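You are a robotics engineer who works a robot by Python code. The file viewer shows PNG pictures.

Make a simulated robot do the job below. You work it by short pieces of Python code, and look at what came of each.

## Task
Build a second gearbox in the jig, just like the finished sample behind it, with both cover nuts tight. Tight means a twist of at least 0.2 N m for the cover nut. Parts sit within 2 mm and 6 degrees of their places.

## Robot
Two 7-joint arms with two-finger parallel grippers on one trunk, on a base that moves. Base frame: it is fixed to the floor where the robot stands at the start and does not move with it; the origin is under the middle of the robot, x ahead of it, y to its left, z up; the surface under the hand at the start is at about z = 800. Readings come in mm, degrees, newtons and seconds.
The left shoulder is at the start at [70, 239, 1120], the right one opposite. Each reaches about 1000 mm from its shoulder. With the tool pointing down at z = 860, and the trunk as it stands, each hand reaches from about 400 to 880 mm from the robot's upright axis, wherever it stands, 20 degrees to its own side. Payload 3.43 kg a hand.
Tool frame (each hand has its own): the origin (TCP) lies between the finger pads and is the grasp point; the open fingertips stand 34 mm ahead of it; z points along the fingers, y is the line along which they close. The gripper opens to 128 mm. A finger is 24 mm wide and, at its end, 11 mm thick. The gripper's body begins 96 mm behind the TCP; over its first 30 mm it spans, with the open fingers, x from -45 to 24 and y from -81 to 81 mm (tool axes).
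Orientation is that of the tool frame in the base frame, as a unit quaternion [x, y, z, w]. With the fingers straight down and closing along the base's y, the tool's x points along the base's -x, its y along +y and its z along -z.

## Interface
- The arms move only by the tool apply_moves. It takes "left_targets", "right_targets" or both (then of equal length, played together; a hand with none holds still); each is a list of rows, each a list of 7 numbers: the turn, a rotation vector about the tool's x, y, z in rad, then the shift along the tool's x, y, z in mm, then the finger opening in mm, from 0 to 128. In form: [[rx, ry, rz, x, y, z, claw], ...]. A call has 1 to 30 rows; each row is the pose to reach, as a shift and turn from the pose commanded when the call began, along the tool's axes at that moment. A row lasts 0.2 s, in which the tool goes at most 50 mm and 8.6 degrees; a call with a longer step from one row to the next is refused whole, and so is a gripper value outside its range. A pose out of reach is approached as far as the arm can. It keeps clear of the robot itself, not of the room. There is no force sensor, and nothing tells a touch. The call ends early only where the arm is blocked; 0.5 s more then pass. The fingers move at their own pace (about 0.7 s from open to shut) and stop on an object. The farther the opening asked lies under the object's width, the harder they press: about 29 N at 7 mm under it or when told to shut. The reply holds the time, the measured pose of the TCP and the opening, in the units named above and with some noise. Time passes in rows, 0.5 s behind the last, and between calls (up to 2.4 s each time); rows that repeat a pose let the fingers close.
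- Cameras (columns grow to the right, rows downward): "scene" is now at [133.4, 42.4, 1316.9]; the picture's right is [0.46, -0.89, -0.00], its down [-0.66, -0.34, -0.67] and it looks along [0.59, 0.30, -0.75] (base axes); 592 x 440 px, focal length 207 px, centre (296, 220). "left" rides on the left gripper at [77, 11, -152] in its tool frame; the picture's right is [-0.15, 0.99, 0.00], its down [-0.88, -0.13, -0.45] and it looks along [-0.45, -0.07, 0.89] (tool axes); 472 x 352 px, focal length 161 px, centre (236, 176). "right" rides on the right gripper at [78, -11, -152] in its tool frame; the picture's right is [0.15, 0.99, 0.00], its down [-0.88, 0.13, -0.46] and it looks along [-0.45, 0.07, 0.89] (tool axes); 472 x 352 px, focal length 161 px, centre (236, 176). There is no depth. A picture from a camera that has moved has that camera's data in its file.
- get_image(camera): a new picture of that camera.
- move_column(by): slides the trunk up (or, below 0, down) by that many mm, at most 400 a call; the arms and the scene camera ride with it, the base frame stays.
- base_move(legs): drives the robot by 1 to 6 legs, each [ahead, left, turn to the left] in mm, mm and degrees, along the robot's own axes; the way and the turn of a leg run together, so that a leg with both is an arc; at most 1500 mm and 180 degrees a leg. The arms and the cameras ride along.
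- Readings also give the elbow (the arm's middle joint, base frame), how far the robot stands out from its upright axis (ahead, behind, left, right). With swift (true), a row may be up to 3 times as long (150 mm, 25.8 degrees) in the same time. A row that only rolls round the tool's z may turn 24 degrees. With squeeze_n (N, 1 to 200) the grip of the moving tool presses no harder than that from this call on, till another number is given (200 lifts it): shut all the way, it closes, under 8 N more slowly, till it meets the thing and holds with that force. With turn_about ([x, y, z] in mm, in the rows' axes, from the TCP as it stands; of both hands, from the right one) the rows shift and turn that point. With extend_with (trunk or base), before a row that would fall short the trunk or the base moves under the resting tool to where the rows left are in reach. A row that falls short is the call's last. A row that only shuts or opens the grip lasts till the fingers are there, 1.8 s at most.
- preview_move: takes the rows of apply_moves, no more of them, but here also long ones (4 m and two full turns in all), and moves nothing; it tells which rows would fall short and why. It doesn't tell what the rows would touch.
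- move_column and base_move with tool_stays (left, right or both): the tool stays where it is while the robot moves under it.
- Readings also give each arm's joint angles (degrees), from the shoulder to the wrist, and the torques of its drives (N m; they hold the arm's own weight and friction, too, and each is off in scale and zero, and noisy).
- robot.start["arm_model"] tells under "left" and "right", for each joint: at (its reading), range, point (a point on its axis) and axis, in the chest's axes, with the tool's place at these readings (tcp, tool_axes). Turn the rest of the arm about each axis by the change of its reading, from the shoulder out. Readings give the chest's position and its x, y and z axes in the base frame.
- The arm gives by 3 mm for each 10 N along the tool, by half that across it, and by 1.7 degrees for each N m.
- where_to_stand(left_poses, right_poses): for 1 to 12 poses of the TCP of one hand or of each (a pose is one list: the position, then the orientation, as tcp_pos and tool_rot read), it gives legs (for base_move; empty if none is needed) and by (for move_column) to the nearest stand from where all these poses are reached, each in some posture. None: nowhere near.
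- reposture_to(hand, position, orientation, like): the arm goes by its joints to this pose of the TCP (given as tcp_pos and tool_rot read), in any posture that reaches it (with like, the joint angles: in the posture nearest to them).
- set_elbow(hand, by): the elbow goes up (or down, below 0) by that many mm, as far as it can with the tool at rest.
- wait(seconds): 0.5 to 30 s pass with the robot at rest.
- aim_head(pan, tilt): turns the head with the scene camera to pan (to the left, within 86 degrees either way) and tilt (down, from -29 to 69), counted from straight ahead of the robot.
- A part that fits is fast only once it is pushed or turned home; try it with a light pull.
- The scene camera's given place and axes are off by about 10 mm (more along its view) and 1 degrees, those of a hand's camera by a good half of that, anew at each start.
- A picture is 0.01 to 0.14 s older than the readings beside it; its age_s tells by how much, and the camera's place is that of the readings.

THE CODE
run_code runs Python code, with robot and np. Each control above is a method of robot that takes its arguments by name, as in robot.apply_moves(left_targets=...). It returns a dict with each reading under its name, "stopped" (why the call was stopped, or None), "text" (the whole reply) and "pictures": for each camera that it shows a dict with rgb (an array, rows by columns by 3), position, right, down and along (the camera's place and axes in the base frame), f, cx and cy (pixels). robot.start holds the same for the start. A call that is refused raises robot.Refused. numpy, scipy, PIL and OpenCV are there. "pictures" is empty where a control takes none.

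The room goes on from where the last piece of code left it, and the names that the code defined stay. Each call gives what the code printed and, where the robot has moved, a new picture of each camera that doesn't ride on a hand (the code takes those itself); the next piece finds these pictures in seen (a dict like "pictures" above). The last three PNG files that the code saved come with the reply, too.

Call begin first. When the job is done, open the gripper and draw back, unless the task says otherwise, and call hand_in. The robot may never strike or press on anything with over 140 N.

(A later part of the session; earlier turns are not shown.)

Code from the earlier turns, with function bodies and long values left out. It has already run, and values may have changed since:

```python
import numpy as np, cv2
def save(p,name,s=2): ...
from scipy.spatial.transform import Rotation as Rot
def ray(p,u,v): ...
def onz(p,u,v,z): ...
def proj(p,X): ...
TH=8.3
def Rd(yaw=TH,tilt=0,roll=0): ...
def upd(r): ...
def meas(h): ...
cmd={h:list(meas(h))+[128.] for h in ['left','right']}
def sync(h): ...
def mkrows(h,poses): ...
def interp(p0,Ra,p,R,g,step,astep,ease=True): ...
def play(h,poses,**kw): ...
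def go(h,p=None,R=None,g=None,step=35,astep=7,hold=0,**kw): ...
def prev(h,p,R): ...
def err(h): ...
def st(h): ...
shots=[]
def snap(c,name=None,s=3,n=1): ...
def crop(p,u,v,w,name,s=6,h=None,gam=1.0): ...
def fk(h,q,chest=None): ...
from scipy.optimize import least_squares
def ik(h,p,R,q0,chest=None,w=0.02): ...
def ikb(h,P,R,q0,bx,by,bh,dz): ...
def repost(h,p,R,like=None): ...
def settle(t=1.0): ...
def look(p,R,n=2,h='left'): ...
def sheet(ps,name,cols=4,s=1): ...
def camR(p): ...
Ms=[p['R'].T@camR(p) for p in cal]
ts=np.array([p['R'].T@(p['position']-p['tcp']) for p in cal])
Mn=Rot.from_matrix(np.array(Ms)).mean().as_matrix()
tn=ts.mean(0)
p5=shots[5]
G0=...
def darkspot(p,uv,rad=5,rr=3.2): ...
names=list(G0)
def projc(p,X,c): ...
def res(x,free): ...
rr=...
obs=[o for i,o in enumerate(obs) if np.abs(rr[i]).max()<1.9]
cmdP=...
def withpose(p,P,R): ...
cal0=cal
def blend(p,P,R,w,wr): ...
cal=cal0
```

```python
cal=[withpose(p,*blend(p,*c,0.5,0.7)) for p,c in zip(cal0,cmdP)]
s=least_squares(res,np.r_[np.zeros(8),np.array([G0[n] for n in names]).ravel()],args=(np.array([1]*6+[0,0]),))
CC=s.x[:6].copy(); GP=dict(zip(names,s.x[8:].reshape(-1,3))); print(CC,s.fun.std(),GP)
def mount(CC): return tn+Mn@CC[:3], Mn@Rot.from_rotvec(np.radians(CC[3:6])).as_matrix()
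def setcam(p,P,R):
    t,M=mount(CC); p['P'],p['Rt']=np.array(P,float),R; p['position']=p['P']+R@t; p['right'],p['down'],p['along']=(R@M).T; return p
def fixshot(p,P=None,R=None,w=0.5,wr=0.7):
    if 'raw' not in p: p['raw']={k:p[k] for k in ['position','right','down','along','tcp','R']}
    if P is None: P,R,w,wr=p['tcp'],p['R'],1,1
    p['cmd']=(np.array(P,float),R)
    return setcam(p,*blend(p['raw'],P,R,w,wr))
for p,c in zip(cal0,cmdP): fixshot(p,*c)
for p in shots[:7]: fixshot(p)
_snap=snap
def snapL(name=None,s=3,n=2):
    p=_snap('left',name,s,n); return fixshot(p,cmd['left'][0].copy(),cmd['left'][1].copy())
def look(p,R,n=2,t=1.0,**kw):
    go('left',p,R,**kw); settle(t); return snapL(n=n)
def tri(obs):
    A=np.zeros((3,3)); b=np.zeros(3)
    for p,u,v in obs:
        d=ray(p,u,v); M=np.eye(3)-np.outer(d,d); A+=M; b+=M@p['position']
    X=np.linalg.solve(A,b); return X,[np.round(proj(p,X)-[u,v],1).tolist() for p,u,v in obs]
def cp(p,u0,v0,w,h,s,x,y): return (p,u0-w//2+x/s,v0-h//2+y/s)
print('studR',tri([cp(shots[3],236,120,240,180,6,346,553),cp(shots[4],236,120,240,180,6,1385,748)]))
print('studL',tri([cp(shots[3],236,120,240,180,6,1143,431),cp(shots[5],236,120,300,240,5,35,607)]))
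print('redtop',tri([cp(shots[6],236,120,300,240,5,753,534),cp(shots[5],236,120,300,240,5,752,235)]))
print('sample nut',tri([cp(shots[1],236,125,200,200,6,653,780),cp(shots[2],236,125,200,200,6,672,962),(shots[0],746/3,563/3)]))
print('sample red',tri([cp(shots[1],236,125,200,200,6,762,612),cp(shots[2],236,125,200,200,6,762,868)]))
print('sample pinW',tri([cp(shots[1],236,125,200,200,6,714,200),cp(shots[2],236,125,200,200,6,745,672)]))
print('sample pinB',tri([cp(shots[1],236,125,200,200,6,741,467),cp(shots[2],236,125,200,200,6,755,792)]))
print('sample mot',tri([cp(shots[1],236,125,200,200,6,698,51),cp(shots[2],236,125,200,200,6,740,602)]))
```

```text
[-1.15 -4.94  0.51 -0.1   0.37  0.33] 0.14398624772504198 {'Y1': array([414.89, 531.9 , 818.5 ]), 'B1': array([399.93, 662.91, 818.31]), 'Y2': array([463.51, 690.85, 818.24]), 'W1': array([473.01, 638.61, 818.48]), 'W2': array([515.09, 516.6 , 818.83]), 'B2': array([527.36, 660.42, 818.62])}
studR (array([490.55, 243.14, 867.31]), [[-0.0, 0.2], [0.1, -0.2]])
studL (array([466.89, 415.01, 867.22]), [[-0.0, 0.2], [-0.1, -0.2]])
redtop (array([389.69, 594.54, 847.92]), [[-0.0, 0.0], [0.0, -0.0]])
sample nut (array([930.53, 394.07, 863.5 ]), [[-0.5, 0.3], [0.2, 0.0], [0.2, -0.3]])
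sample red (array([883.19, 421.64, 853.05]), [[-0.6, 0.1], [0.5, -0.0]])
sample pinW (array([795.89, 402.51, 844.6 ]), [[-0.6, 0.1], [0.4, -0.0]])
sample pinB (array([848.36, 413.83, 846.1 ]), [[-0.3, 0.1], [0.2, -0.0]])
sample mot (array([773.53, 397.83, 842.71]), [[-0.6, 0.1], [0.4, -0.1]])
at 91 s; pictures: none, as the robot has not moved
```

```python
JC=np.array([479,329,0.])
def tv(yaw): return np.array([np.cos(np.radians(yaw)),np.sin(np.radians(yaw)),0])
go('left',[500,400,960],Rd(TH,0))
jv=[]
for yaw,tilt,d,z in [(TH,0,45,916),(TH,25,90,918),(TH,20,20,918),(TH+45,10,50,918),(TH+90,0,30,916),(TH+90,25,90,918),(TH+90,25,40,918),(TH,0,0,925),(TH-45,10,50,918),(TH-90,0,30,916),(TH-90,25,90,918),(TH-90,25,40,918),(TH-135,10,40,918),(TH-180,0,30,916),(TH-180,15,50,918)]:
    P=JC+tv(yaw)*d+[0,0,z]
    t=prev('left',P,Rd(yaw,tilt))
    if 'every row' not in t: print(yaw,tilt,t); continue
    p=look(P,Rd(yaw,tilt),n=4); jv.append(p); st('left')
go('left',JC+[0,0,940],Rd(TH-90)); go('left',JC+[0,0,940],Rd(TH))
sheet([(255*(p['rgb']/255)**0.7).astype(np.uint8) for p in jv],'a.png')
```

```text
left p [524.2 336.3 915.3] err [ 0.67  0.8  -0.7 ] [-0.12  0.11  0.08] g 127.9 q [68.3, 59.4, -69.3, 116.8, 81.0, -96.4, 63.3] t 95.4
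left p [568.1 342.7 918.3] err [0.04 0.71 0.3 ] [0.14 0.   0.07] g 127.9 q [64.0, 62.8, -69.2, 126.4, 55.5, -85.8, 69.4] t 98.2
left p [498.6 331.7 917.9] err [-0.19 -0.19 -0.1 ] [0.02 0.13 0.09] g 127.9 q [63.1, 65.8, -69.4, 135.5, 60.0, -89.6, 75.0] t 100.3
left p [507.8 368.4 917.3] err [-1.08 -0.69 -0.7 ] [ 0.   -0.01 -0.12] g 127.9 q [62.8, 62.0, -64.5, 123.9, 70.7, -101.3, 110.0] t 103.2
left p [475.5 360.  915.2] err [ 0.83  1.31 -0.8 ] [ 0.32  0.02 -0.19] g 127.9 q [58.7, 64.8, -59.6, 124.4, 80.1, -98.7, 153.5] t 106.2
left p [468.  417.8 918.9] err [ 1.99 -0.26  0.9 ] [-0.02 -0.08 -0.09] g 127.9 q [69.6, 61.6, -76.5, 124.6, 70.2, -114.9, 157.9] t 108.6
left p [472.9 369.4 918.1] err [-0.33  0.82  0.1 ] [ 0.06  0.01 -0.08] g 127.9 q [77.7, 55.4, -86.6, 124.7, 74.6, -112.7, 166.5] t 110.6
left p [479.1 329.  924.8] err [ 0.1  0.  -0.2] [ 0.01 -0.11 -0.04] g 127.9 q [82.5, 63.7, -87.4, 125.4, 84.8, -88.6, 69.9] t 114.9
left p [518.3 298.7 916.3] err [-0.79 -0.42 -1.7 ] [-0.09  0.    0.3 ] g 127.9 q [79.1, 62.4, -86.1, 123.9, 78.1, -78.8, 25.5] t 117.8
left p [482.8 299.6 915.1] err [-0.53  0.29 -0.9 ] [ 0.    0.   -0.02] g 127.9 q [81.4, 59.6, -89.2, 125.2, 82.4, -87.0, -15.9] t 120.8
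left p [491.2 239.6 918.3] err [-0.79 -0.34  0.3 ] [ 0.    0.23 -0.13] g 127.9 q [73.4, 64.4, -82.8, 124.1, 90.0, -64.6, -24.8] t 123.1
left p [483.5 287.3 918. ] err [-1.27 -2.12  0.  ] [ 0.    0.23 -0.13] g 127.9 q [72.1, 70.5, -81.8, 123.0, 93.6, -64.5, -32.8] t 125.1
left p [455.4 297.  918.6] err [0.31 0.07 0.6 ] [0.   0.02 0.03] g 127.9 q [79.4, 63.6, -86.1, 124.9, 91.9, -83.8, -66.1] t 128.0
left p [448.7 325.1 917.2] err [-0.61  0.43  1.2 ] [-0.01  0.11 -0.04] g 127.9 q [78.6, 65.5, -87.1, 130.3, 81.4, -87.3, -106.7] t 130.9
left p [429.3 322.4 918.4] err [-0.22  0.62  0.4 ] [-0.04 -0.03  0.15] g 127.9 q [78.6, 62.8, -86.9, 122.8, 95.5, -92.3, -111.6] t 133.1
at 139 s; pictures: scene, a.png
```

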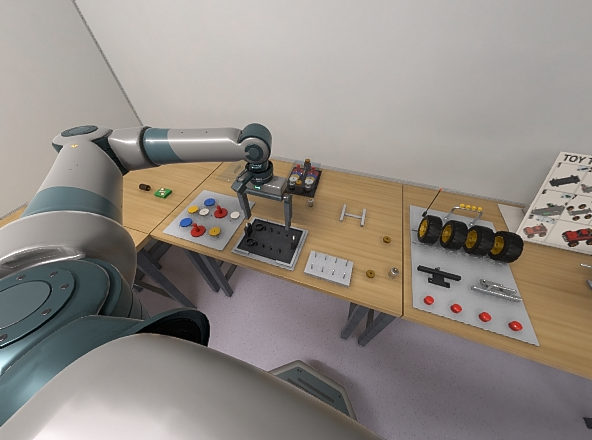

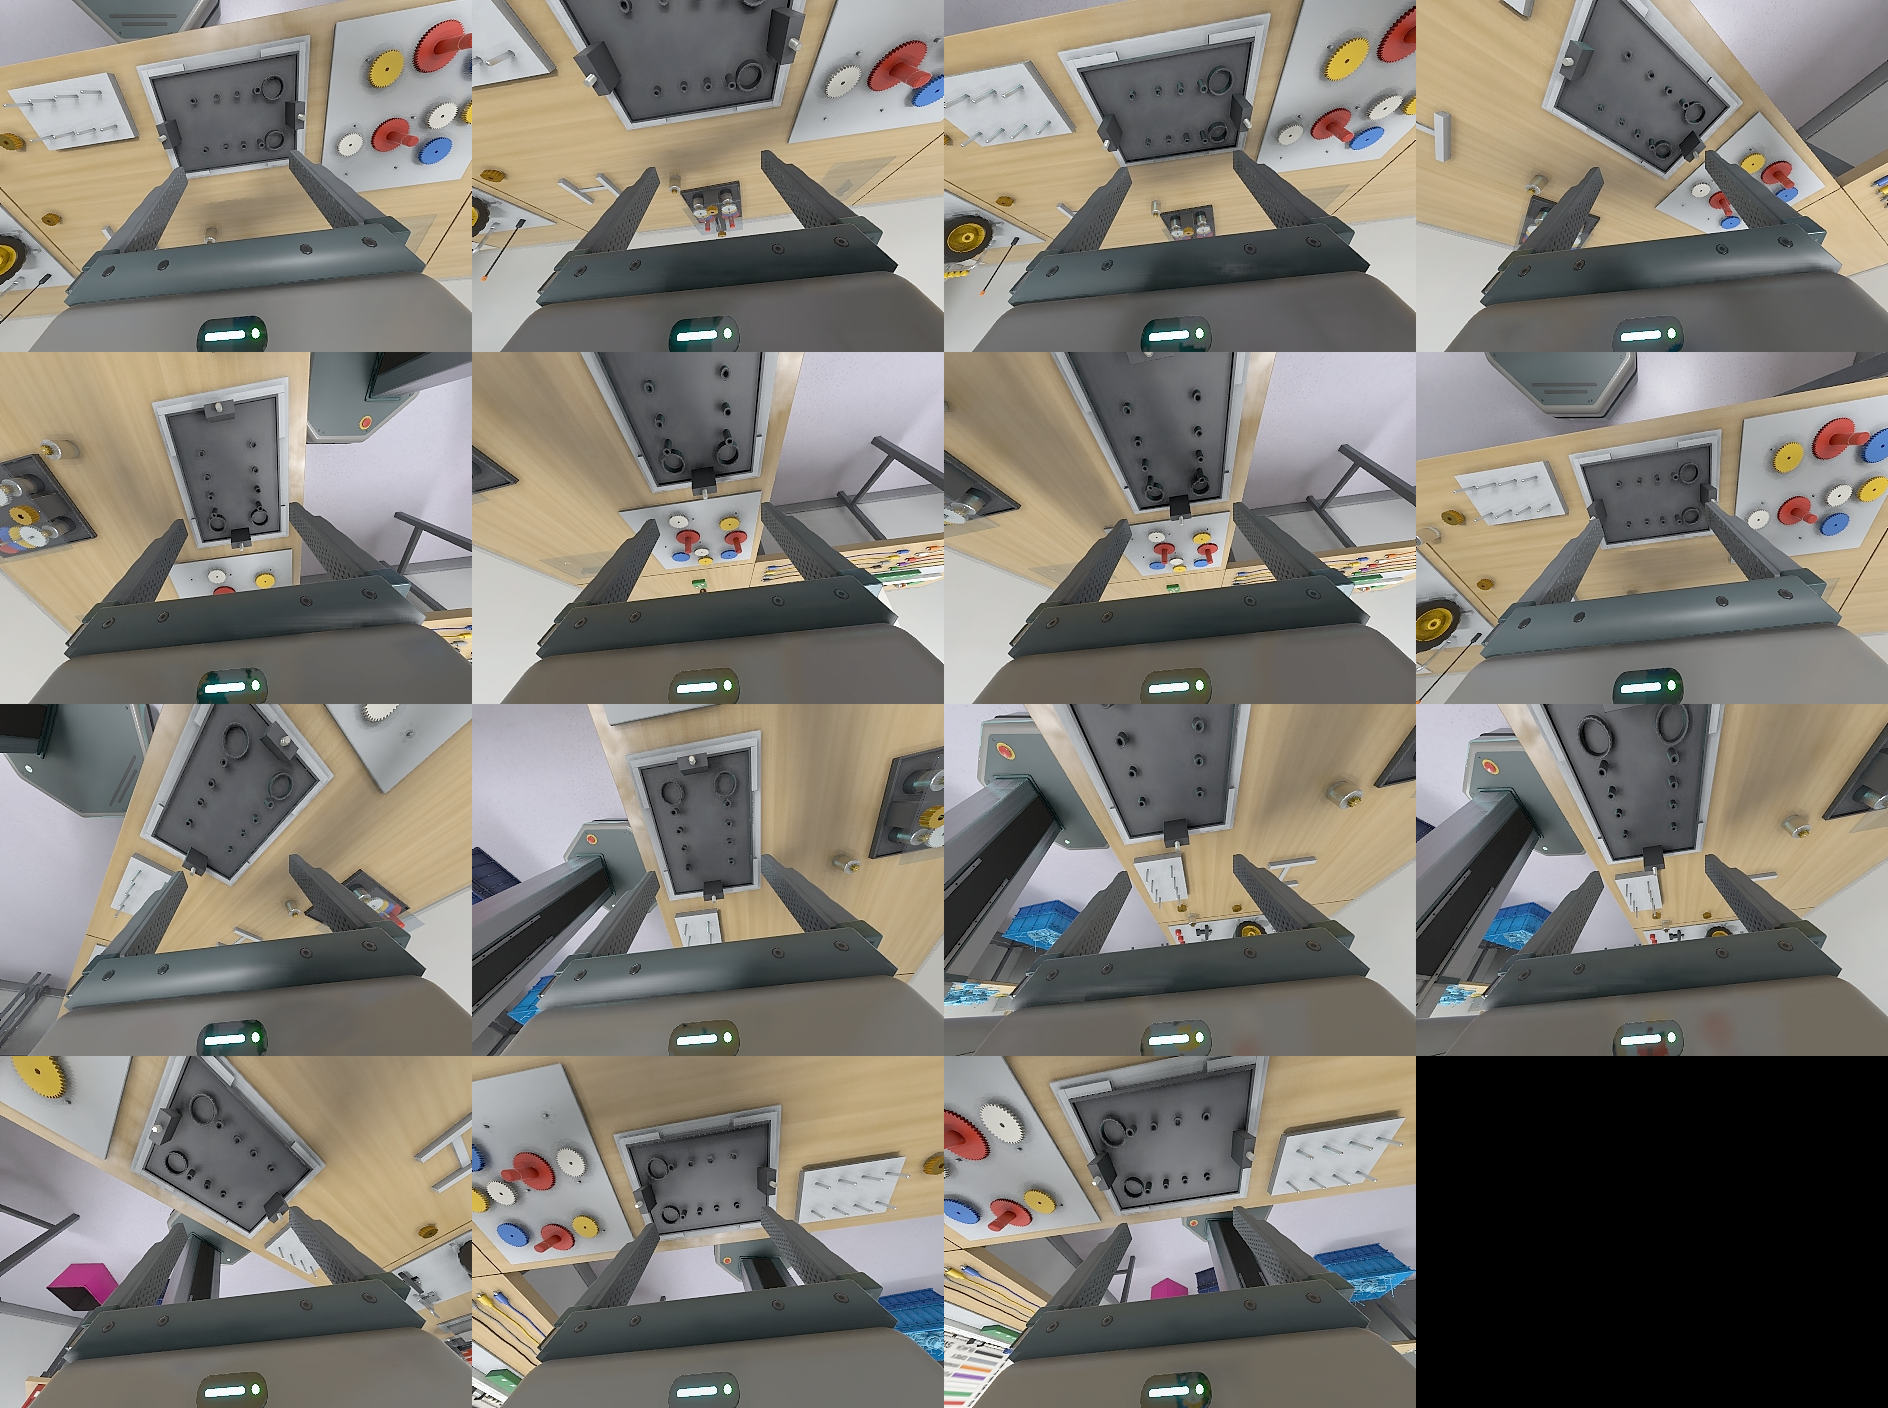

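```python
JO=np.array([478.72,329.08,0]); JY=7.84
def J(a,b,z): 
    a,b,z=np.broadcast_arrays(np.asarray(a,float),np.asarray(b,float),np.asarray(z,float))
    return JO+a[...,None]*tv(JY)+b[...,None]*tv(JY+90)+z[...,None]*np.array([0,0,1.])
def Jinv(X): d=np.asarray(X)-JO; return np.array([d@tv(JY),d@tv(JY+90),X[2]])
def samp(p,X,img=None):
    uv=(proj(p,X)-0.5).astype(np.float32); img=p['rgb'].astype(np.float32) if img is None else img
    o=cv2.remap(img,uv[...,0],uv[...,1],cv2.INTER_CUBIC,borderMode=cv2.BORDER_REPLICATE)
    m=(uv[...,0]>0)&(uv[...,0]<471)&(uv[...,1]>0)&(uv[...,1]<225)
    return o,m
def grid(a0,b0,z,ha,hb,r):
    # picture: up = +a (away from robot), left = +b
    A,B=np.meshgrid(a0+ha-r*(np.arange(int(round(2*ha/r)))+0.5),b0+hb-r*(np.arange(int(round(2*hb/r)))+0.5),indexing='ij')
    return J(A,B,z)
def ortho(ps,a0,b0,z,ha,hb,r):
    X=grid(a0,b0,z,ha,hb,r); S=0;W=0
    for p in ps:
        o,m=samp(p,X); S=S+o*m[...,None]; W=W+m[...,None]
    return S/np.maximum(W,1)
def u8(x,lo=0,hi=255,g=1): return (255*np.clip((x-lo)/(hi-lo),0,1)**g).astype(np.uint8)
sheet([u8(ortho(jv,0,0,z,55,95,0.3),20,140) for z in [808,812,816,820,824,828,832,836,840]],'a.png',3)
```

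```text
at 139 s; pictures: a.png
```

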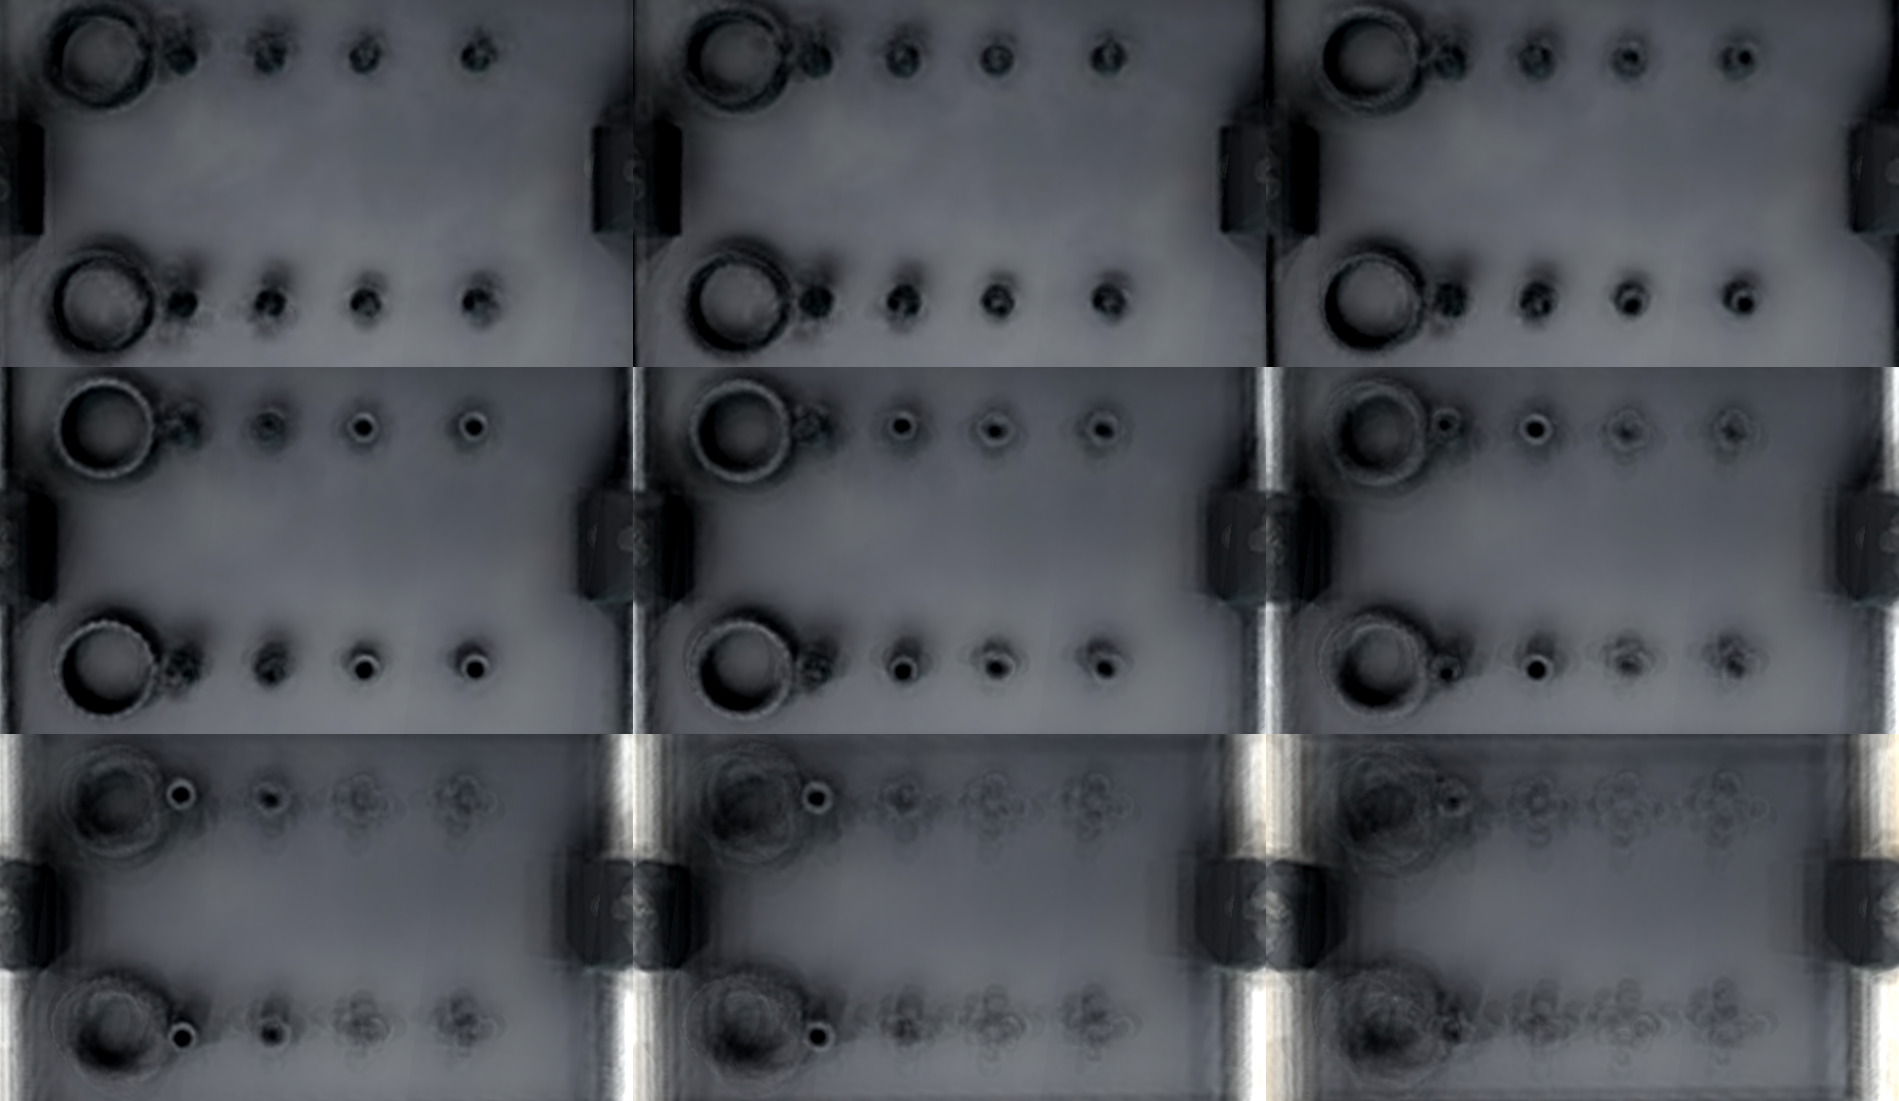

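```python
from scipy.optimize import minimize
from scipy.ndimage import map_coordinates, spline_filter
def gray(p):
    if 'sp' not in p: p['sp']=spline_filter(np.log(p['rgb'].astype(float).mean(2)+15),3)
    return p['sp']
def sg(p,X):
    uv=proj(p,X)-0.5
    return map_coordinates(gray(p),[uv[...,1],uv[...,0]],order=3,prefilter=False,mode='nearest')
ang=np.linspace(0,2*np.pi,32,endpoint=False); CIR=np.stack([np.cos(ang),np.sin(ang),0*ang],1)
def vis(p,X,m=8):
    u,v=proj(p,X); return m<u<472-m and m<v<215
def ringscore(ps,X,r1,r2):
    return np.mean([sg(p,X+r2*CIR).mean()-sg(p,X+r1*CIR).mean() for p in ps])
def fitring(ps,X0,r1,r2,fixz=False):
    ps=[p for p in ps if vis(p,X0)]
    n=2 if fixz else 3
    f=lambda d:-ringscore(ps,X0+np.r_[d,np.zeros(3-n)],r1,r2)
    s=minimize(f,np.zeros(n),method='Nelder-Mead',options=dict(initial_simplex=np.vstack([np.zeros(n),np.eye(n)*0.7]),xatol=0.01,fatol=1e-6))
    return X0+np.r_[s.x,np.zeros(3-n)],-s.fun
HB={}
for row,a in [('f',37),('n',-35.5)]:
    for n,b,z in [('R',-47.3,821),('B',-14.5,821),('Y',14,827),('W',40.5,833.5)]:
        X,sc=fitring(jv,J(a,b,z),1.9,3.4); HB[n+row]=X; print(n+row,X,Jinv(X),round(sc,2))
    X,sc=fitring(jv,J(a,63,821.5),12.3,14.2); HB['M'+row]=X; print('M'+row,X,Jinv(X),round(sc,2))
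ims=[]
for k,X in HB.items():
    a,b,z=Jinv(X); w=18 if k[0]=='M' else 7.2
    ims.append(u8(ortho([p for p in jv if vis(p,X)],a,b,z,w,w,w/144),0,120))
sheet(ims,'a.png',5)
for k in ['Rf','Bn','Wf']:
    print(k,[ (r,round(np.mean([sg(p,HB[k]+r*CIR).mean() for p in jv if vis(p,HB[k])]),2)) for r in np.arange(0,6,0.5)])
print([ (r,round(np.mean([sg(p,HB['Mf']+r*CIR).mean() for p in jv if vis(p,HB['Mf'])]),2)) for r in np.arange(10,18,0.5)])
```

```text
Rf [521.8  287.42 820.05] [ 36.99 -47.15 820.05] 0.74
Bf [517.05 320.28 819.91] [ 36.77 -13.94 819.91] 0.7
Yf [513.07 348.23 826.48] [ 36.65  14.29 826.48] 0.85
Wf [509.23 374.09 833.33] [ 36.37  40.42 833.33] 0.97
Mf [506.18 397.01 820.08] [ 36.47  63.55 820.08] 0.52
Rn [449.81 277.09 820.08] [-35.73 -47.56 820.08] 0.9
Bn [445.11 309.97 819.88] [-35.9  -14.35 819.88] 0.89
Yn [441.09 337.85 826.57] [-36.08  13.82 826.57] 0.99
Wn [437.43 363.74 833.37] [-36.18  39.97 833.37] 1.09
Mn [434.24 386.65 820.2 ] [-36.21  63.1  820.2 ] 0.56
Rf [(np.float64(0.0), np.float64(3.21)), (np.float64(0.5), np.float64(3.2)), (np.float64(1.0), np.float64(3.21)), (np.float64(1.5), np.float64(3.32)), (np.float64(2.0), np.float64(3.57)), (np.float64(2.5), np.float64(3.88)), (np.float64(3.0), np.float64(4.13)), (np.float64(3.5), np.float64(4.26)), (np.float64(4.0), np.float64(4.23)), (np.float64(4.5), np.float64(4.13)), (np.float64(5.0), np.float64(4.06)), (np.float64(5.5), np.float64(4.05))]
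Bn [(np.float64(0.0), np.float64(3.16)), (np.float64(0.5), np.float64(3.13)), (np.float64(1.0), np.float64(3.11)), (np.float64(1.5), np.float64(3.22)), (np.float64(2.0), np.float64(3.47)), (np.float64(2.5), np.float64(3.81)), (np.float64(3.0), np.float64(4.14)), (np.float64(3.5), np.float64(4.32)), (np.float64(4.0), np.float64(4.34)), (np.float64(4.5), np.float64(4.27)), (np.float64(5.0), np.float64(4.19)), (np.float64(5.5), np.float64(4.18))]
Wf [(np.float64(0.0), np.float64(2.89)), (np.float64(0.5), np.float64(2.9)), (np.float64(1.0), np.float64(2.94)), (np.float64(1.5), np.float64(3.1)), (np.float64(2.0), np.float64(3.42)), (np.float64(2.5), np.float64(3.83)), (np.float64(3.0), np.float64(4.18)), (np.float64(3.5), np.float64(4.32)), (np.float64(4.0), np.float64(4.26)), (np.float64(4.5), np.float64(4.07)), (np.float64(5.0), np.float64(3.91)), (np.float64(5.5), np.float64(3.85))]
[(np.float64(10.0), np.float64(3.67)), (np.float64(10.5), np.float64(3.62)), (np.float64(11.0), np.float64(3.59)), (np.float64(11.5), np.float64(3.57)), (np.float64(12.0), np.float64(3.62)), (np.float64(12.5), np.float64(3.77)), (np.float64(13.0), np.float64(3.97)), (np.float64(13.5), np.float64(4.15)), (np.float64(14.0), np.float64(4.23)), (np.float64(14.5), np.float64(4.17)), (np.float64(15.0), np.float64(4.03)), (np.float64(15.5), np.float64(3.91)), (np.float64(16.0), np.float64(3.86)), (np.float64(16.5), np.float64(3.86)), (np.float64(17.0), np.float64(3.88)), (np.float64(17.5), np.float64(3.91))]
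at 139 s; pictures: a.png
```

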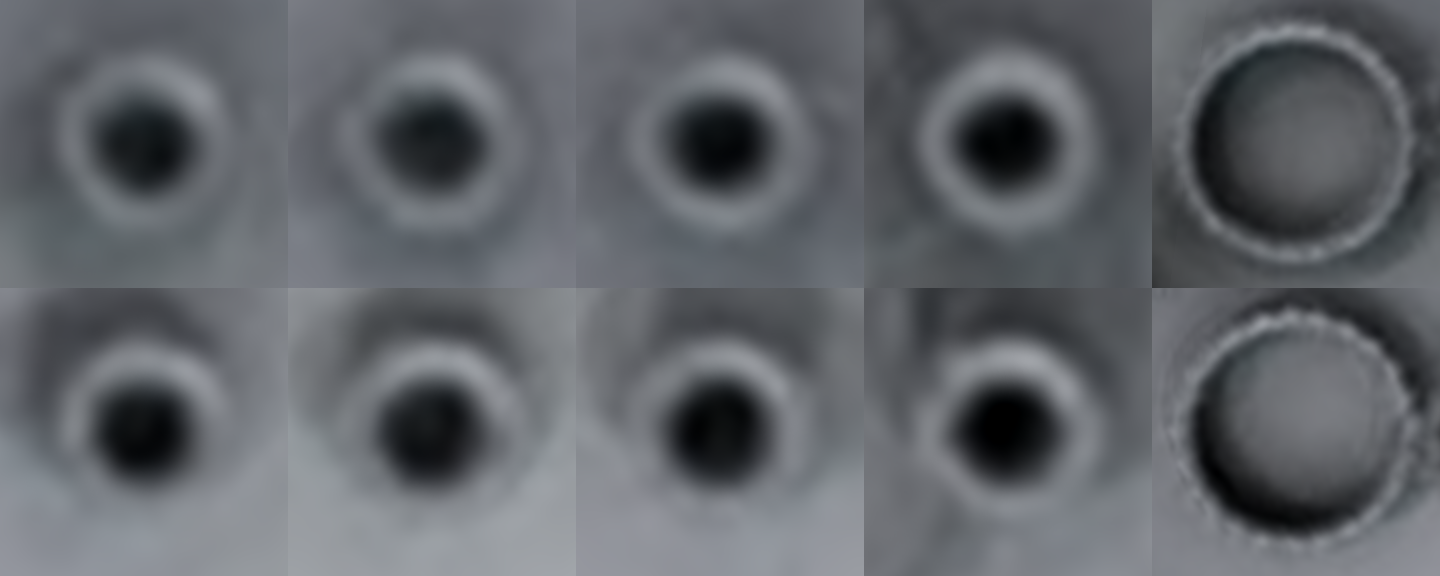

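```python
JO=J(0.29,0,0); JY=8.18
for k,X in HB.items(): print(k,Jinv(X))
RC=np.array([470,92,0.])
go('left',[490,200,940],Rd(TH))
rv_=[]
for yaw,tilt,d,z in [(TH,0,30,900),(TH,30,40,900),(TH,45,70,905),(TH+45,10,30,900),(TH+70,0,10,905),(TH-45,10,30,900),(TH-90,0,20,900),(TH-90,30,40,905),(TH-135,10,20,900),(TH-180,0,0,900)]:
    P=RC+tv(yaw)*d+[0,0,z]
    t=prev('left',P,Rd(yaw,tilt))
    if 'every row' not in t: print(yaw,tilt,t); continue
    p=look(P,Rd(yaw,tilt),n=3); rv_.append(p); st('left')
go('left',RC+[0,0,920],Rd(TH-90)); go('left',RC+[0,0,920],Rd(TH))
sheet([p['rgb'][:220,96:376] for p in rv_],'a.png',3,2)
```

```text
Rf [ 36.42 -47.36 820.05]
Bf [ 36.4  -14.16 819.91]
Yf [ 36.44  14.07 826.48]
Wf [ 36.32  40.21 833.33]
Mf [ 36.55  63.33 820.08]
Rn [-36.3  -47.34 820.08]
Bn [-36.28 -14.14 819.88]
Yn [-36.29  14.03 826.57]
Wn [-36.23  40.19 833.37]
Mn [-36.13  63.31 820.2 ]
left p [500.9  96.8 900.1] err [1.21 0.47 0.1 ] [ 0.12 -0.11 -0.04] g 127.9 q [76.3, 30.9, -86.0, 118.1, 77.9, -92.8, 94.7] t 143.2
left p [509.7  96.6 898.7] err [ 0.12 -1.17 -1.3 ] [-0.02  0.25  0.13] g 127.9 q [76.2, 28.2, -96.2, 133.0, 44.7, -100.9, 111.5] t 145.7
left p [540.6 103.  904.6] err [ 1.33  0.9  -0.4 ] [-0.15  0.09 -0.17] g 127.9 q [75.8, 27.0, -103.4, 133.5, 26.4, -105.1, 113.8] t 148.6
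left p [487.8 116.4 900.3] err [-0.13  0.35  0.3 ] [0.1  0.03 0.04] g 127.9 q [76.7, 29.5, -88.9, 123.3, 71.6, -100.1, 146.1] t 151.9
left p [473.  101.4 903.5] err [ 0.97 -0.39 -1.5 ] [ 0.03  0.32 -0.07] g 127.9 q [73.0, 31.8, -82.5, 123.0, 77.1, -96.4, 167.8] t 154.3
left p [495.2  73.7 899.4] err [ 1.15 -0.37 -0.6 ] [-0.03  0.1  -0.03] g 127.9 q [80.4, 31.7, -93.7, 124.5, 69.8, -81.9, 57.3] t 159.4
left p [473.3  72.  899.8] err [ 0.41 -0.21 -0.2 ] [ 0.09 -0.07  0.14] g 127.9 q [84.9, 27.4, -98.2, 121.1, 80.4, -83.4, 13.1] t 162.3
left p [475.7  53.1 904.3] err [-0.07  0.68 -0.7 ] [0.08 0.25 0.11] g 127.9 q [75.9, 42.1, -91.4, 127.4, 72.6, -58.0, 5.0] t 165.5
left p [458.8  76.3 899.2] err [ 0.75  0.34 -0.8 ] [0.11 0.33 0.01] g 127.9 q [85.4, 32.5, -99.0, 121.4, 86.9, -74.4, -38.2] t 168.6
left p [471.5  92.2 899.6] err [ 1.5  0.2 -0.4] [-0.02  0.23  0.19] g 127.9 q [88.8, 29.7, -102.6, 122.7, 81.7, -79.4, -77.8] t 171.6
at 178 s; pictures: scene, a.png
```

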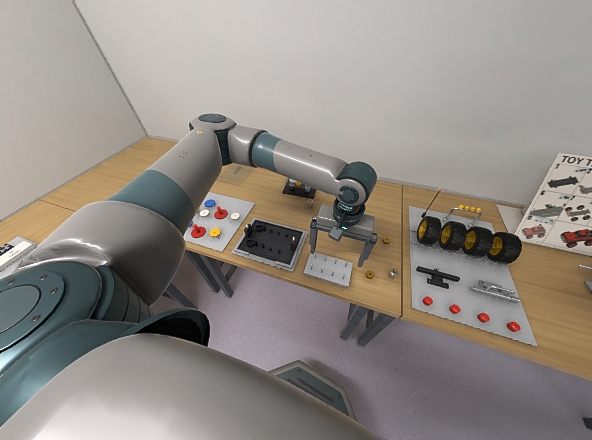

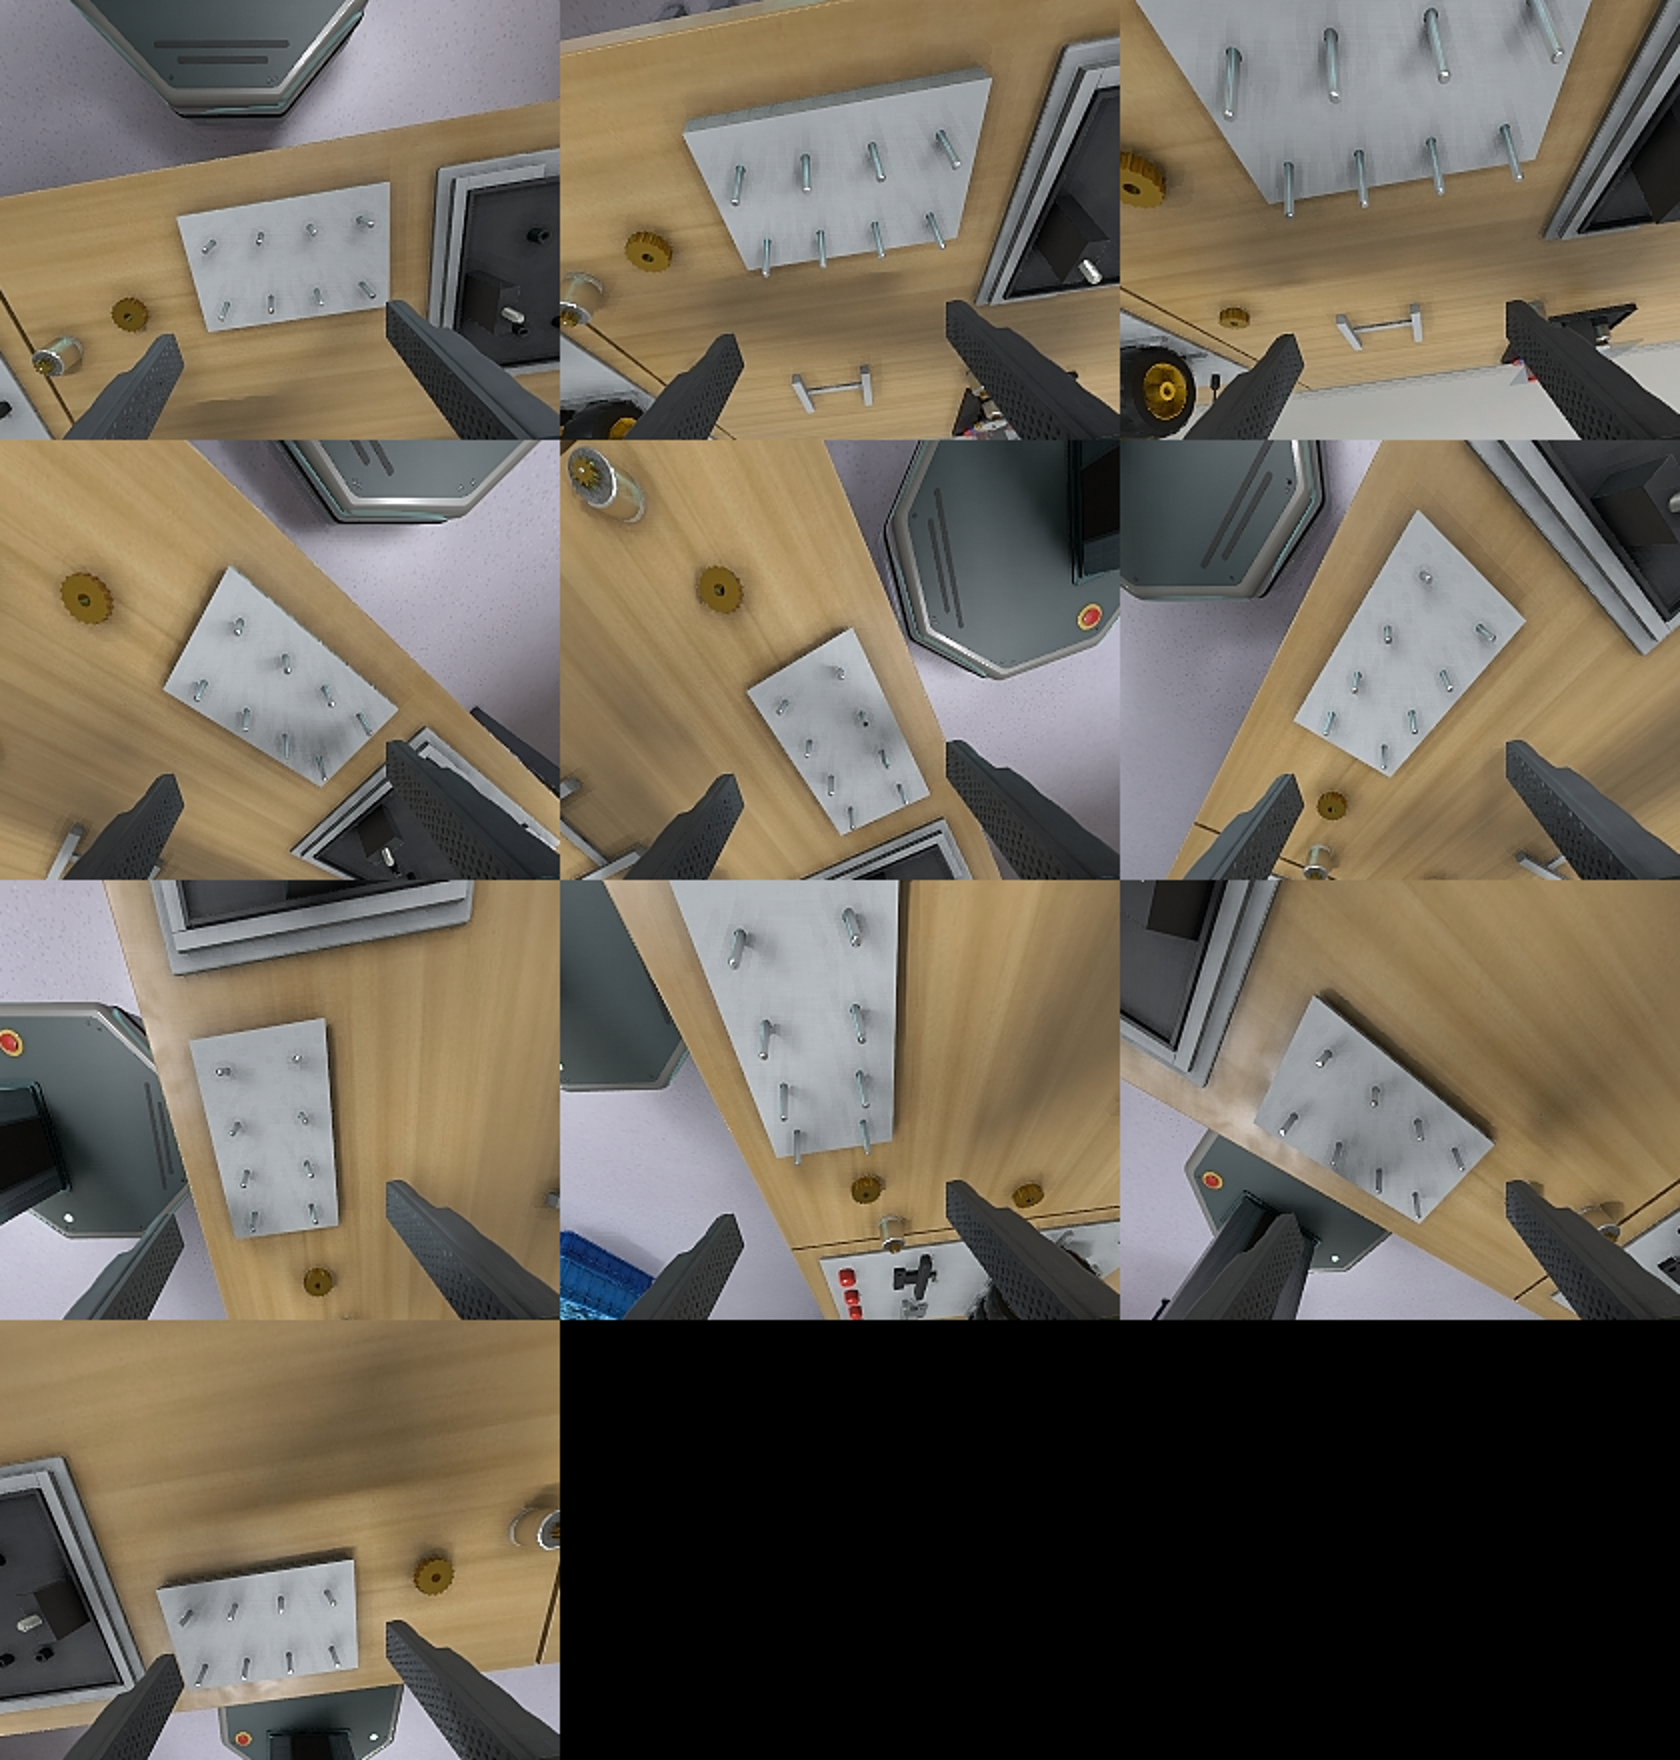

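```python
print(Jinv(RC))
sheet([u8(ortho(rv_,-42,-234,z,45,72,0.24),60,220) for z in [808,811,814,817,833,836,839,842,845]],'a.png',3)
crop(rv_[2],226,55,220,'b.png',7,h=110)
```

```text
[ -42.65 -233.43    0.  ]
at 178 s; pictures: a.png, b.png
```

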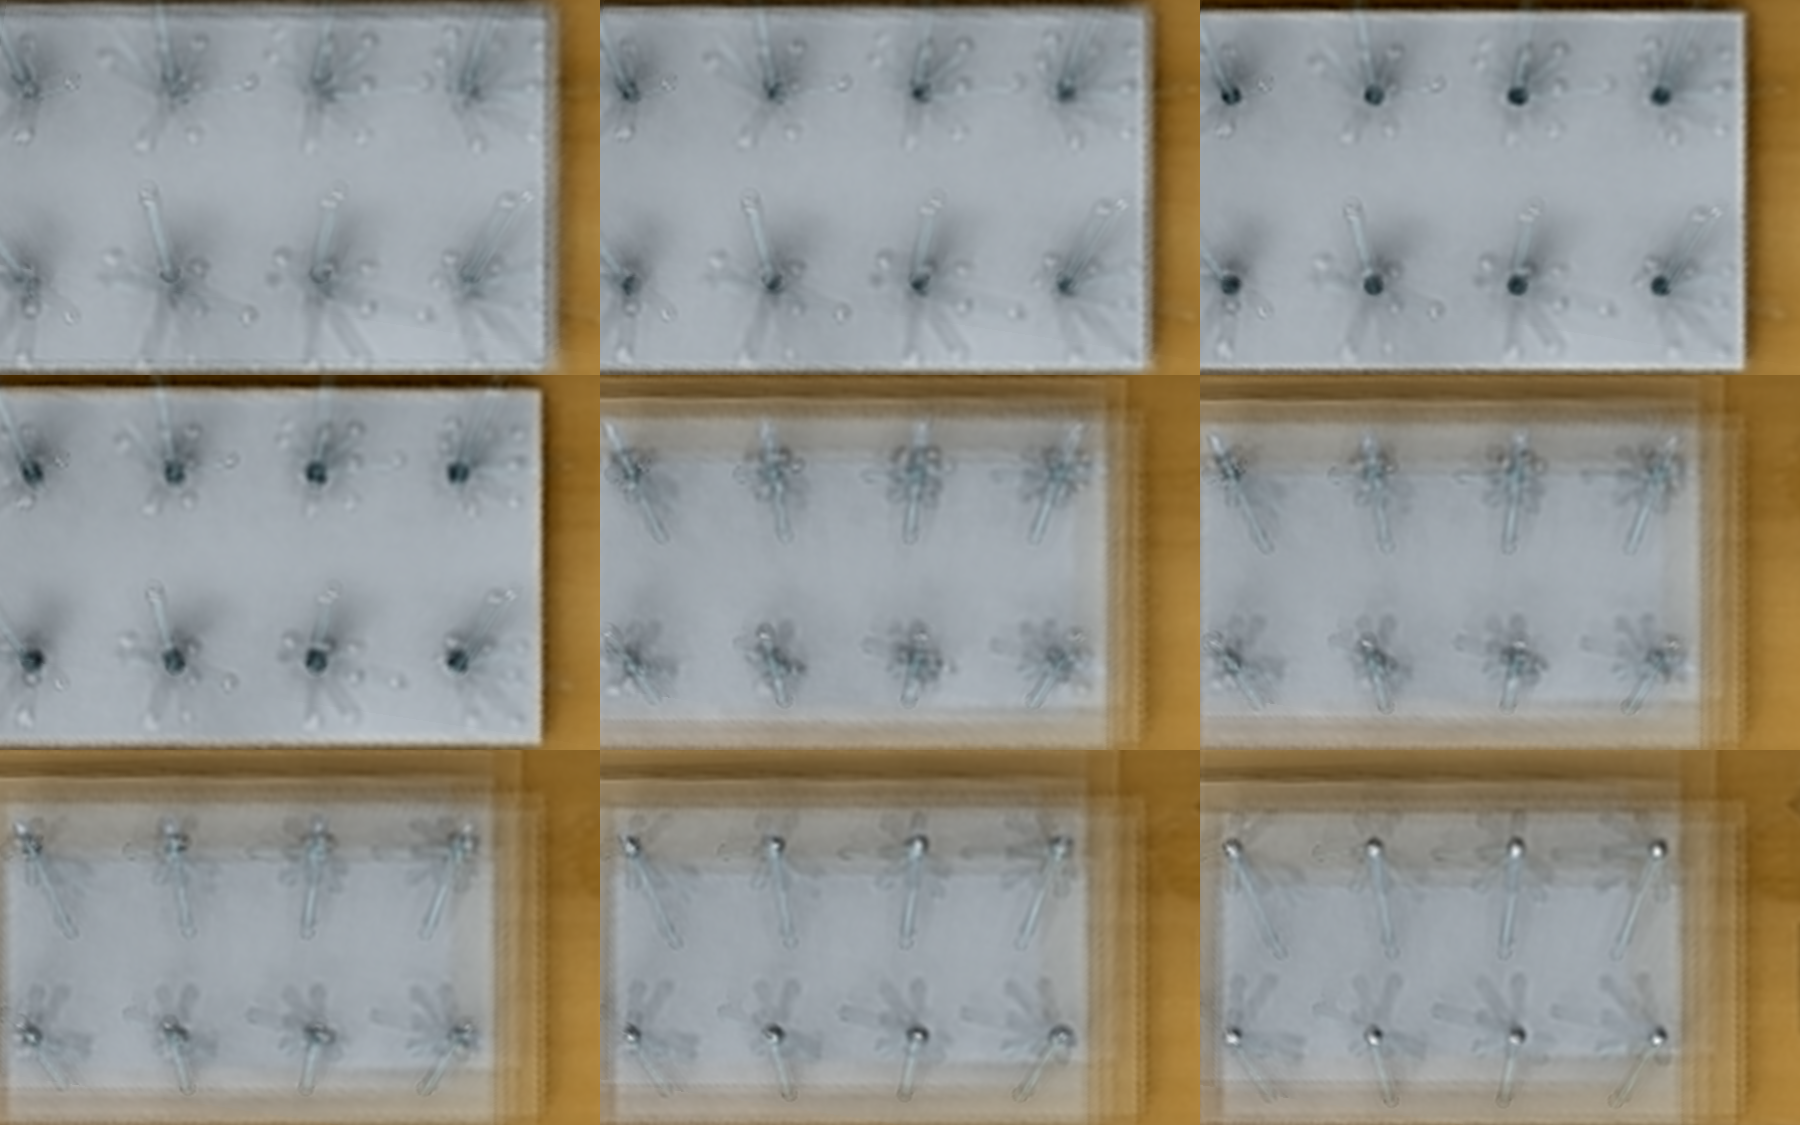

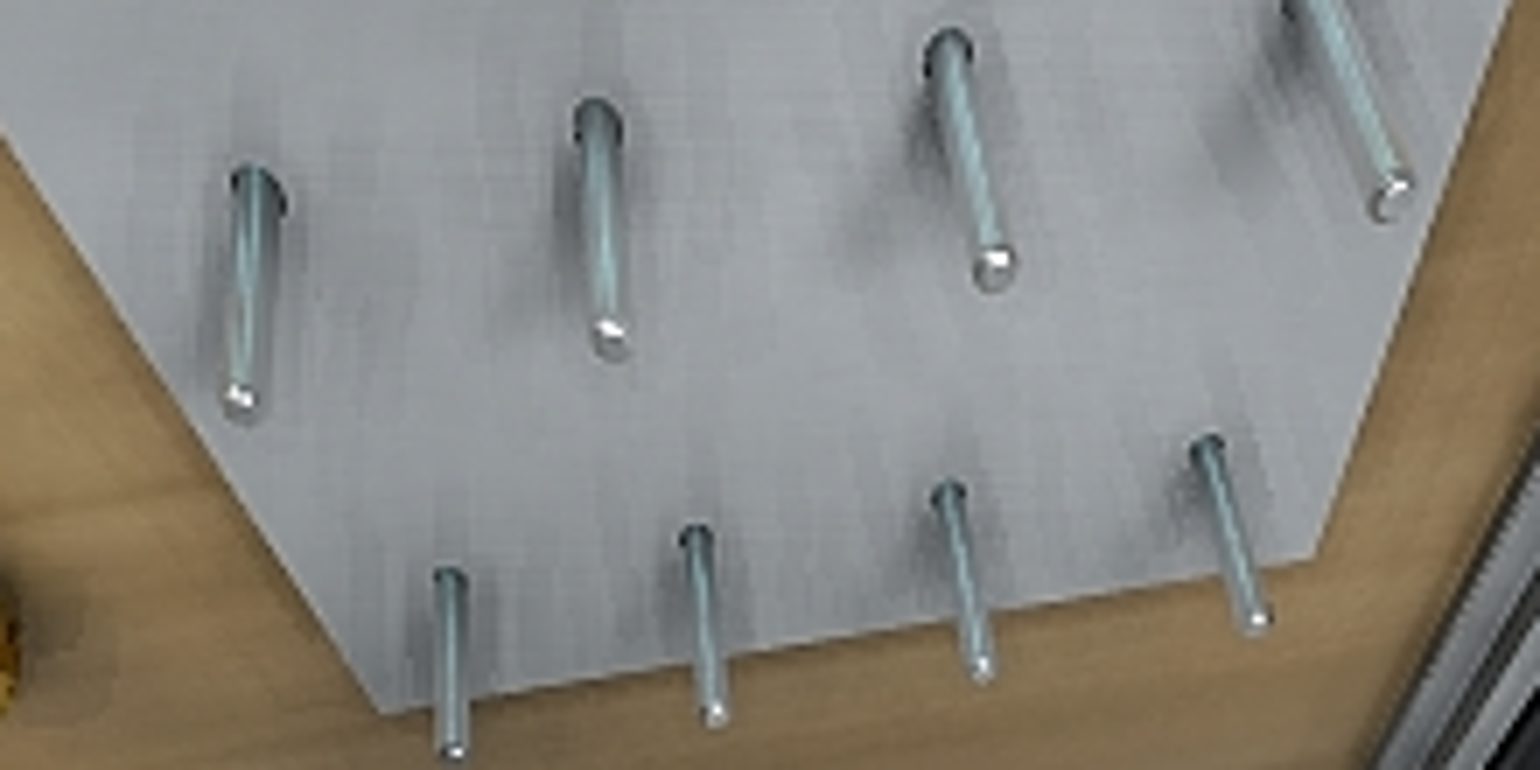

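```python
RK={}
for i,a in enumerate([-20,-65.5]):
    for j,b in enumerate([-169.5,-203.8,-238.2,-272.6]):
        X,sc=fitring(rv_,J(a,b,814.5),1.9,3.3); RK[i,j]=X; print(i,j,X,Jinv(X),round(sc,2))
ims=[]
for z in [None,843,844.5,846]:
  for k,X in RK.items():
    a,b,zz=Jinv(X); im=u8(ortho([p for p in rv_ if vis(p,X)],a,b,z or zz,6,6,0.06),60,230); im[100,::4]=[255,0,0]; im[::4,100]=[255,0,0]; ims.append(im)
sheet(ims,'a.png',8)
```

```text
0 0 [483.01 158.32 815.08] [ -20.34 -169.63  815.08] 0.31
0 1 [488.17 124.51 814.79] [ -20.04 -203.83  814.79] 0.31
0 2 [492.81  90.47 815.1 ] [ -20.3  -238.19  815.1 ] 0.36
0 3 [497.58  56.73 815.56] [ -20.37 -272.26  815.56] 0.32
1 0 [438.22 152.08 815.35] [ -65.57 -169.43  815.35] 0.32
1 1 [443.09 118.15 814.94] [ -65.57 -203.71  814.94] 0.33
1 2 [447.94  84.19 815.44] [ -65.6  -238.02  815.44] 0.35
1 3 [452.71  50.26 815.21] [ -65.71 -272.28  815.21] 0.35
at 178 s; pictures: a.png
```

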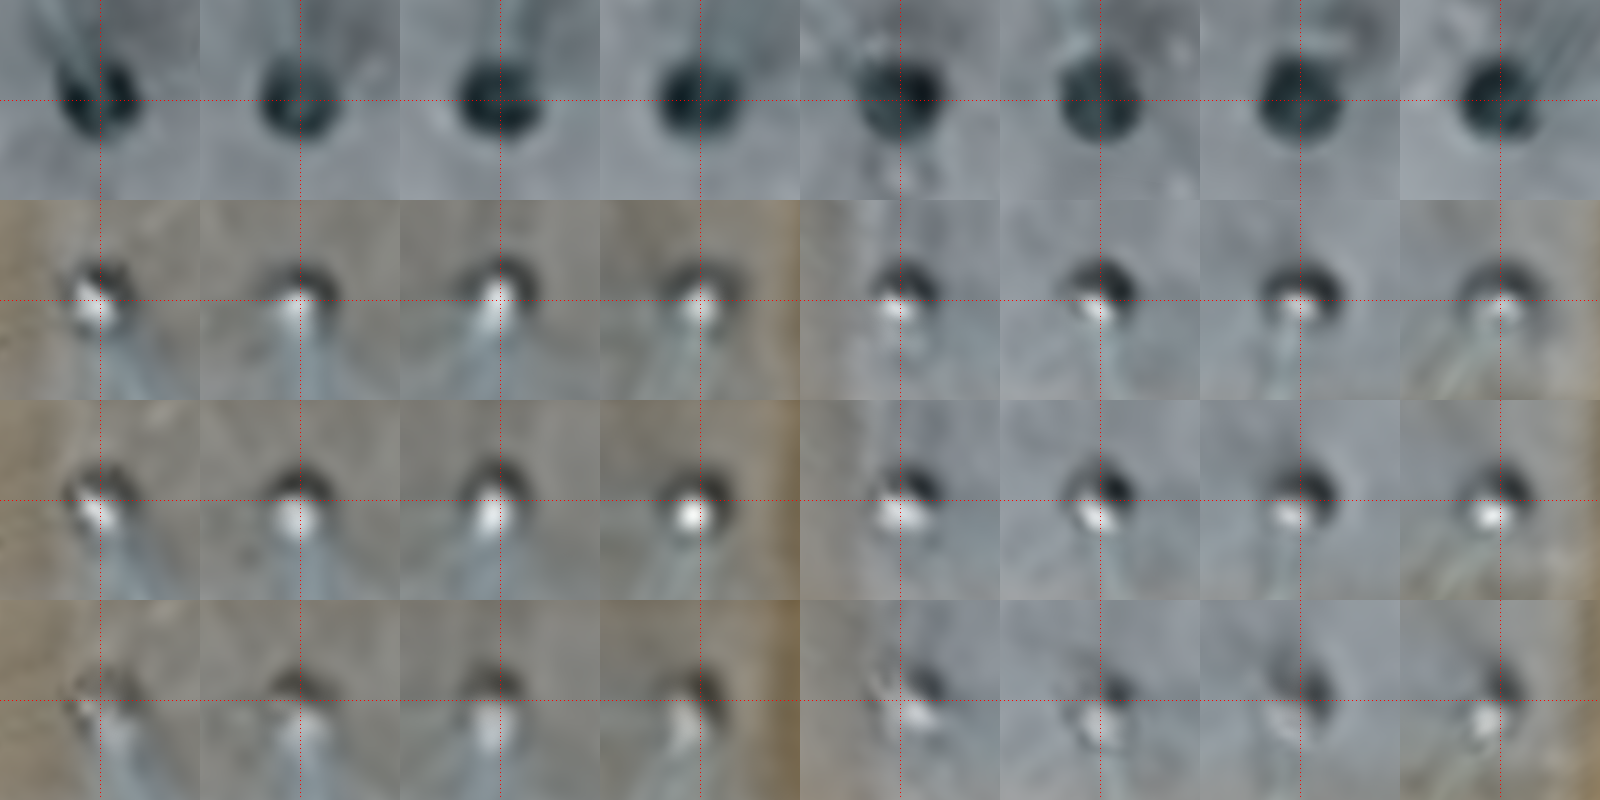

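```python
go('left',[560,250,960],Rd(TH))
SC=np.array([845,376,0.]); print(Jinv(SC))
go('left',[760,360,960],Rd(TH,10))
sv=[]
for yaw,tilt,P in [(TH,20,[850,376,935]),(TH,38,[850,376,930]),(TH+40,20,[835,400,935]),(TH+80,20,[825,400,935]),(TH,10,[830,376,940]),(TH-40,20,[850,350,935]),(TH-85,20,[835,340,935]),(TH-85,45,[835,345,930])]:
    t=prev('left',P,Rd(yaw,tilt))
    if 'every row' not in t: print(yaw,tilt,t); continue
    p=look(P,Rd(yaw,tilt),n=3); sv.append(p); st('left')
sheet([u8(p['rgb'][:200,96:376],g=0.75) for p in sv],'a.png',3,2)
```

```text
[368.94  -5.67   0.  ]
left p [849.8 376.7 934.9] err [-0.2  0.7 -0.1] [0.02 0.13 0.09] g 127.9 q [85.3, 34.3, -90.4, 55.1, 78.1, -67.9, 31.7] t 184.3
left p [850.2 376.5 930. ] err [0.2 0.5 0. ] [-0.01  0.08 -0.17] g 127.9 q [82.2, 42.6, -92.1, 74.5, 56.9, -54.4, 52.1] t 186.4
left p [835.  399.4 935. ] err [ 0.  -0.6  0. ] [ 0.15  0.25 -0.06] g 127.9 q [85.5, 30.6, -91.8, 51.7, 70.3, -77.8, 72.3] t 189.5
left p [825.3 399.9 935.4] err [ 0.3 -0.1  0.4] [ 0.04 -0.01 -0.11] g 127.9 q [84.9, 19.7, -89.1, 30.7, 68.6, -88.7, 100.3] t 192.9
left p [829.  376.5 940.5] err [-1.   0.5  0.5] [0.05 0.34 0.11] g 127.9 q [84.6, 31.0, -85.0, 47.1, 80.9, -79.4, 24.8] t 196.8
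left p [849.7 350.6 934.5] err [-0.3  0.6 -0.5] [0.2  0.2  0.14] g 127.9 q [81.5, 32.9, -80.1, 47.9, 87.2, -70.0, -18.2] t 199.6
left p [836.9 341.2 935.2] err [1.9 1.2 0.2] [0.07 0.13 0.03] g 127.9 q [83.9, 17.6, -71.5, 9.6, 92.7, -85.5, -86.6] t 202.8
-76.7 45 left hand would fall short: row 1, 2, 3 (row 1: the arm is stretched; short by 2.0 mm and 6.0 degrees; no clear posture reaches the last pose from here; it does with the base 100.0 mm ahead and 0.0 to the left; it does with the tool turned by [24.0, -10.0, 15.0] degrees about the base axes; with extend_with the robot looks for a place from which the rows are in reach)
at 203 s; pictures: scene, a.png
```

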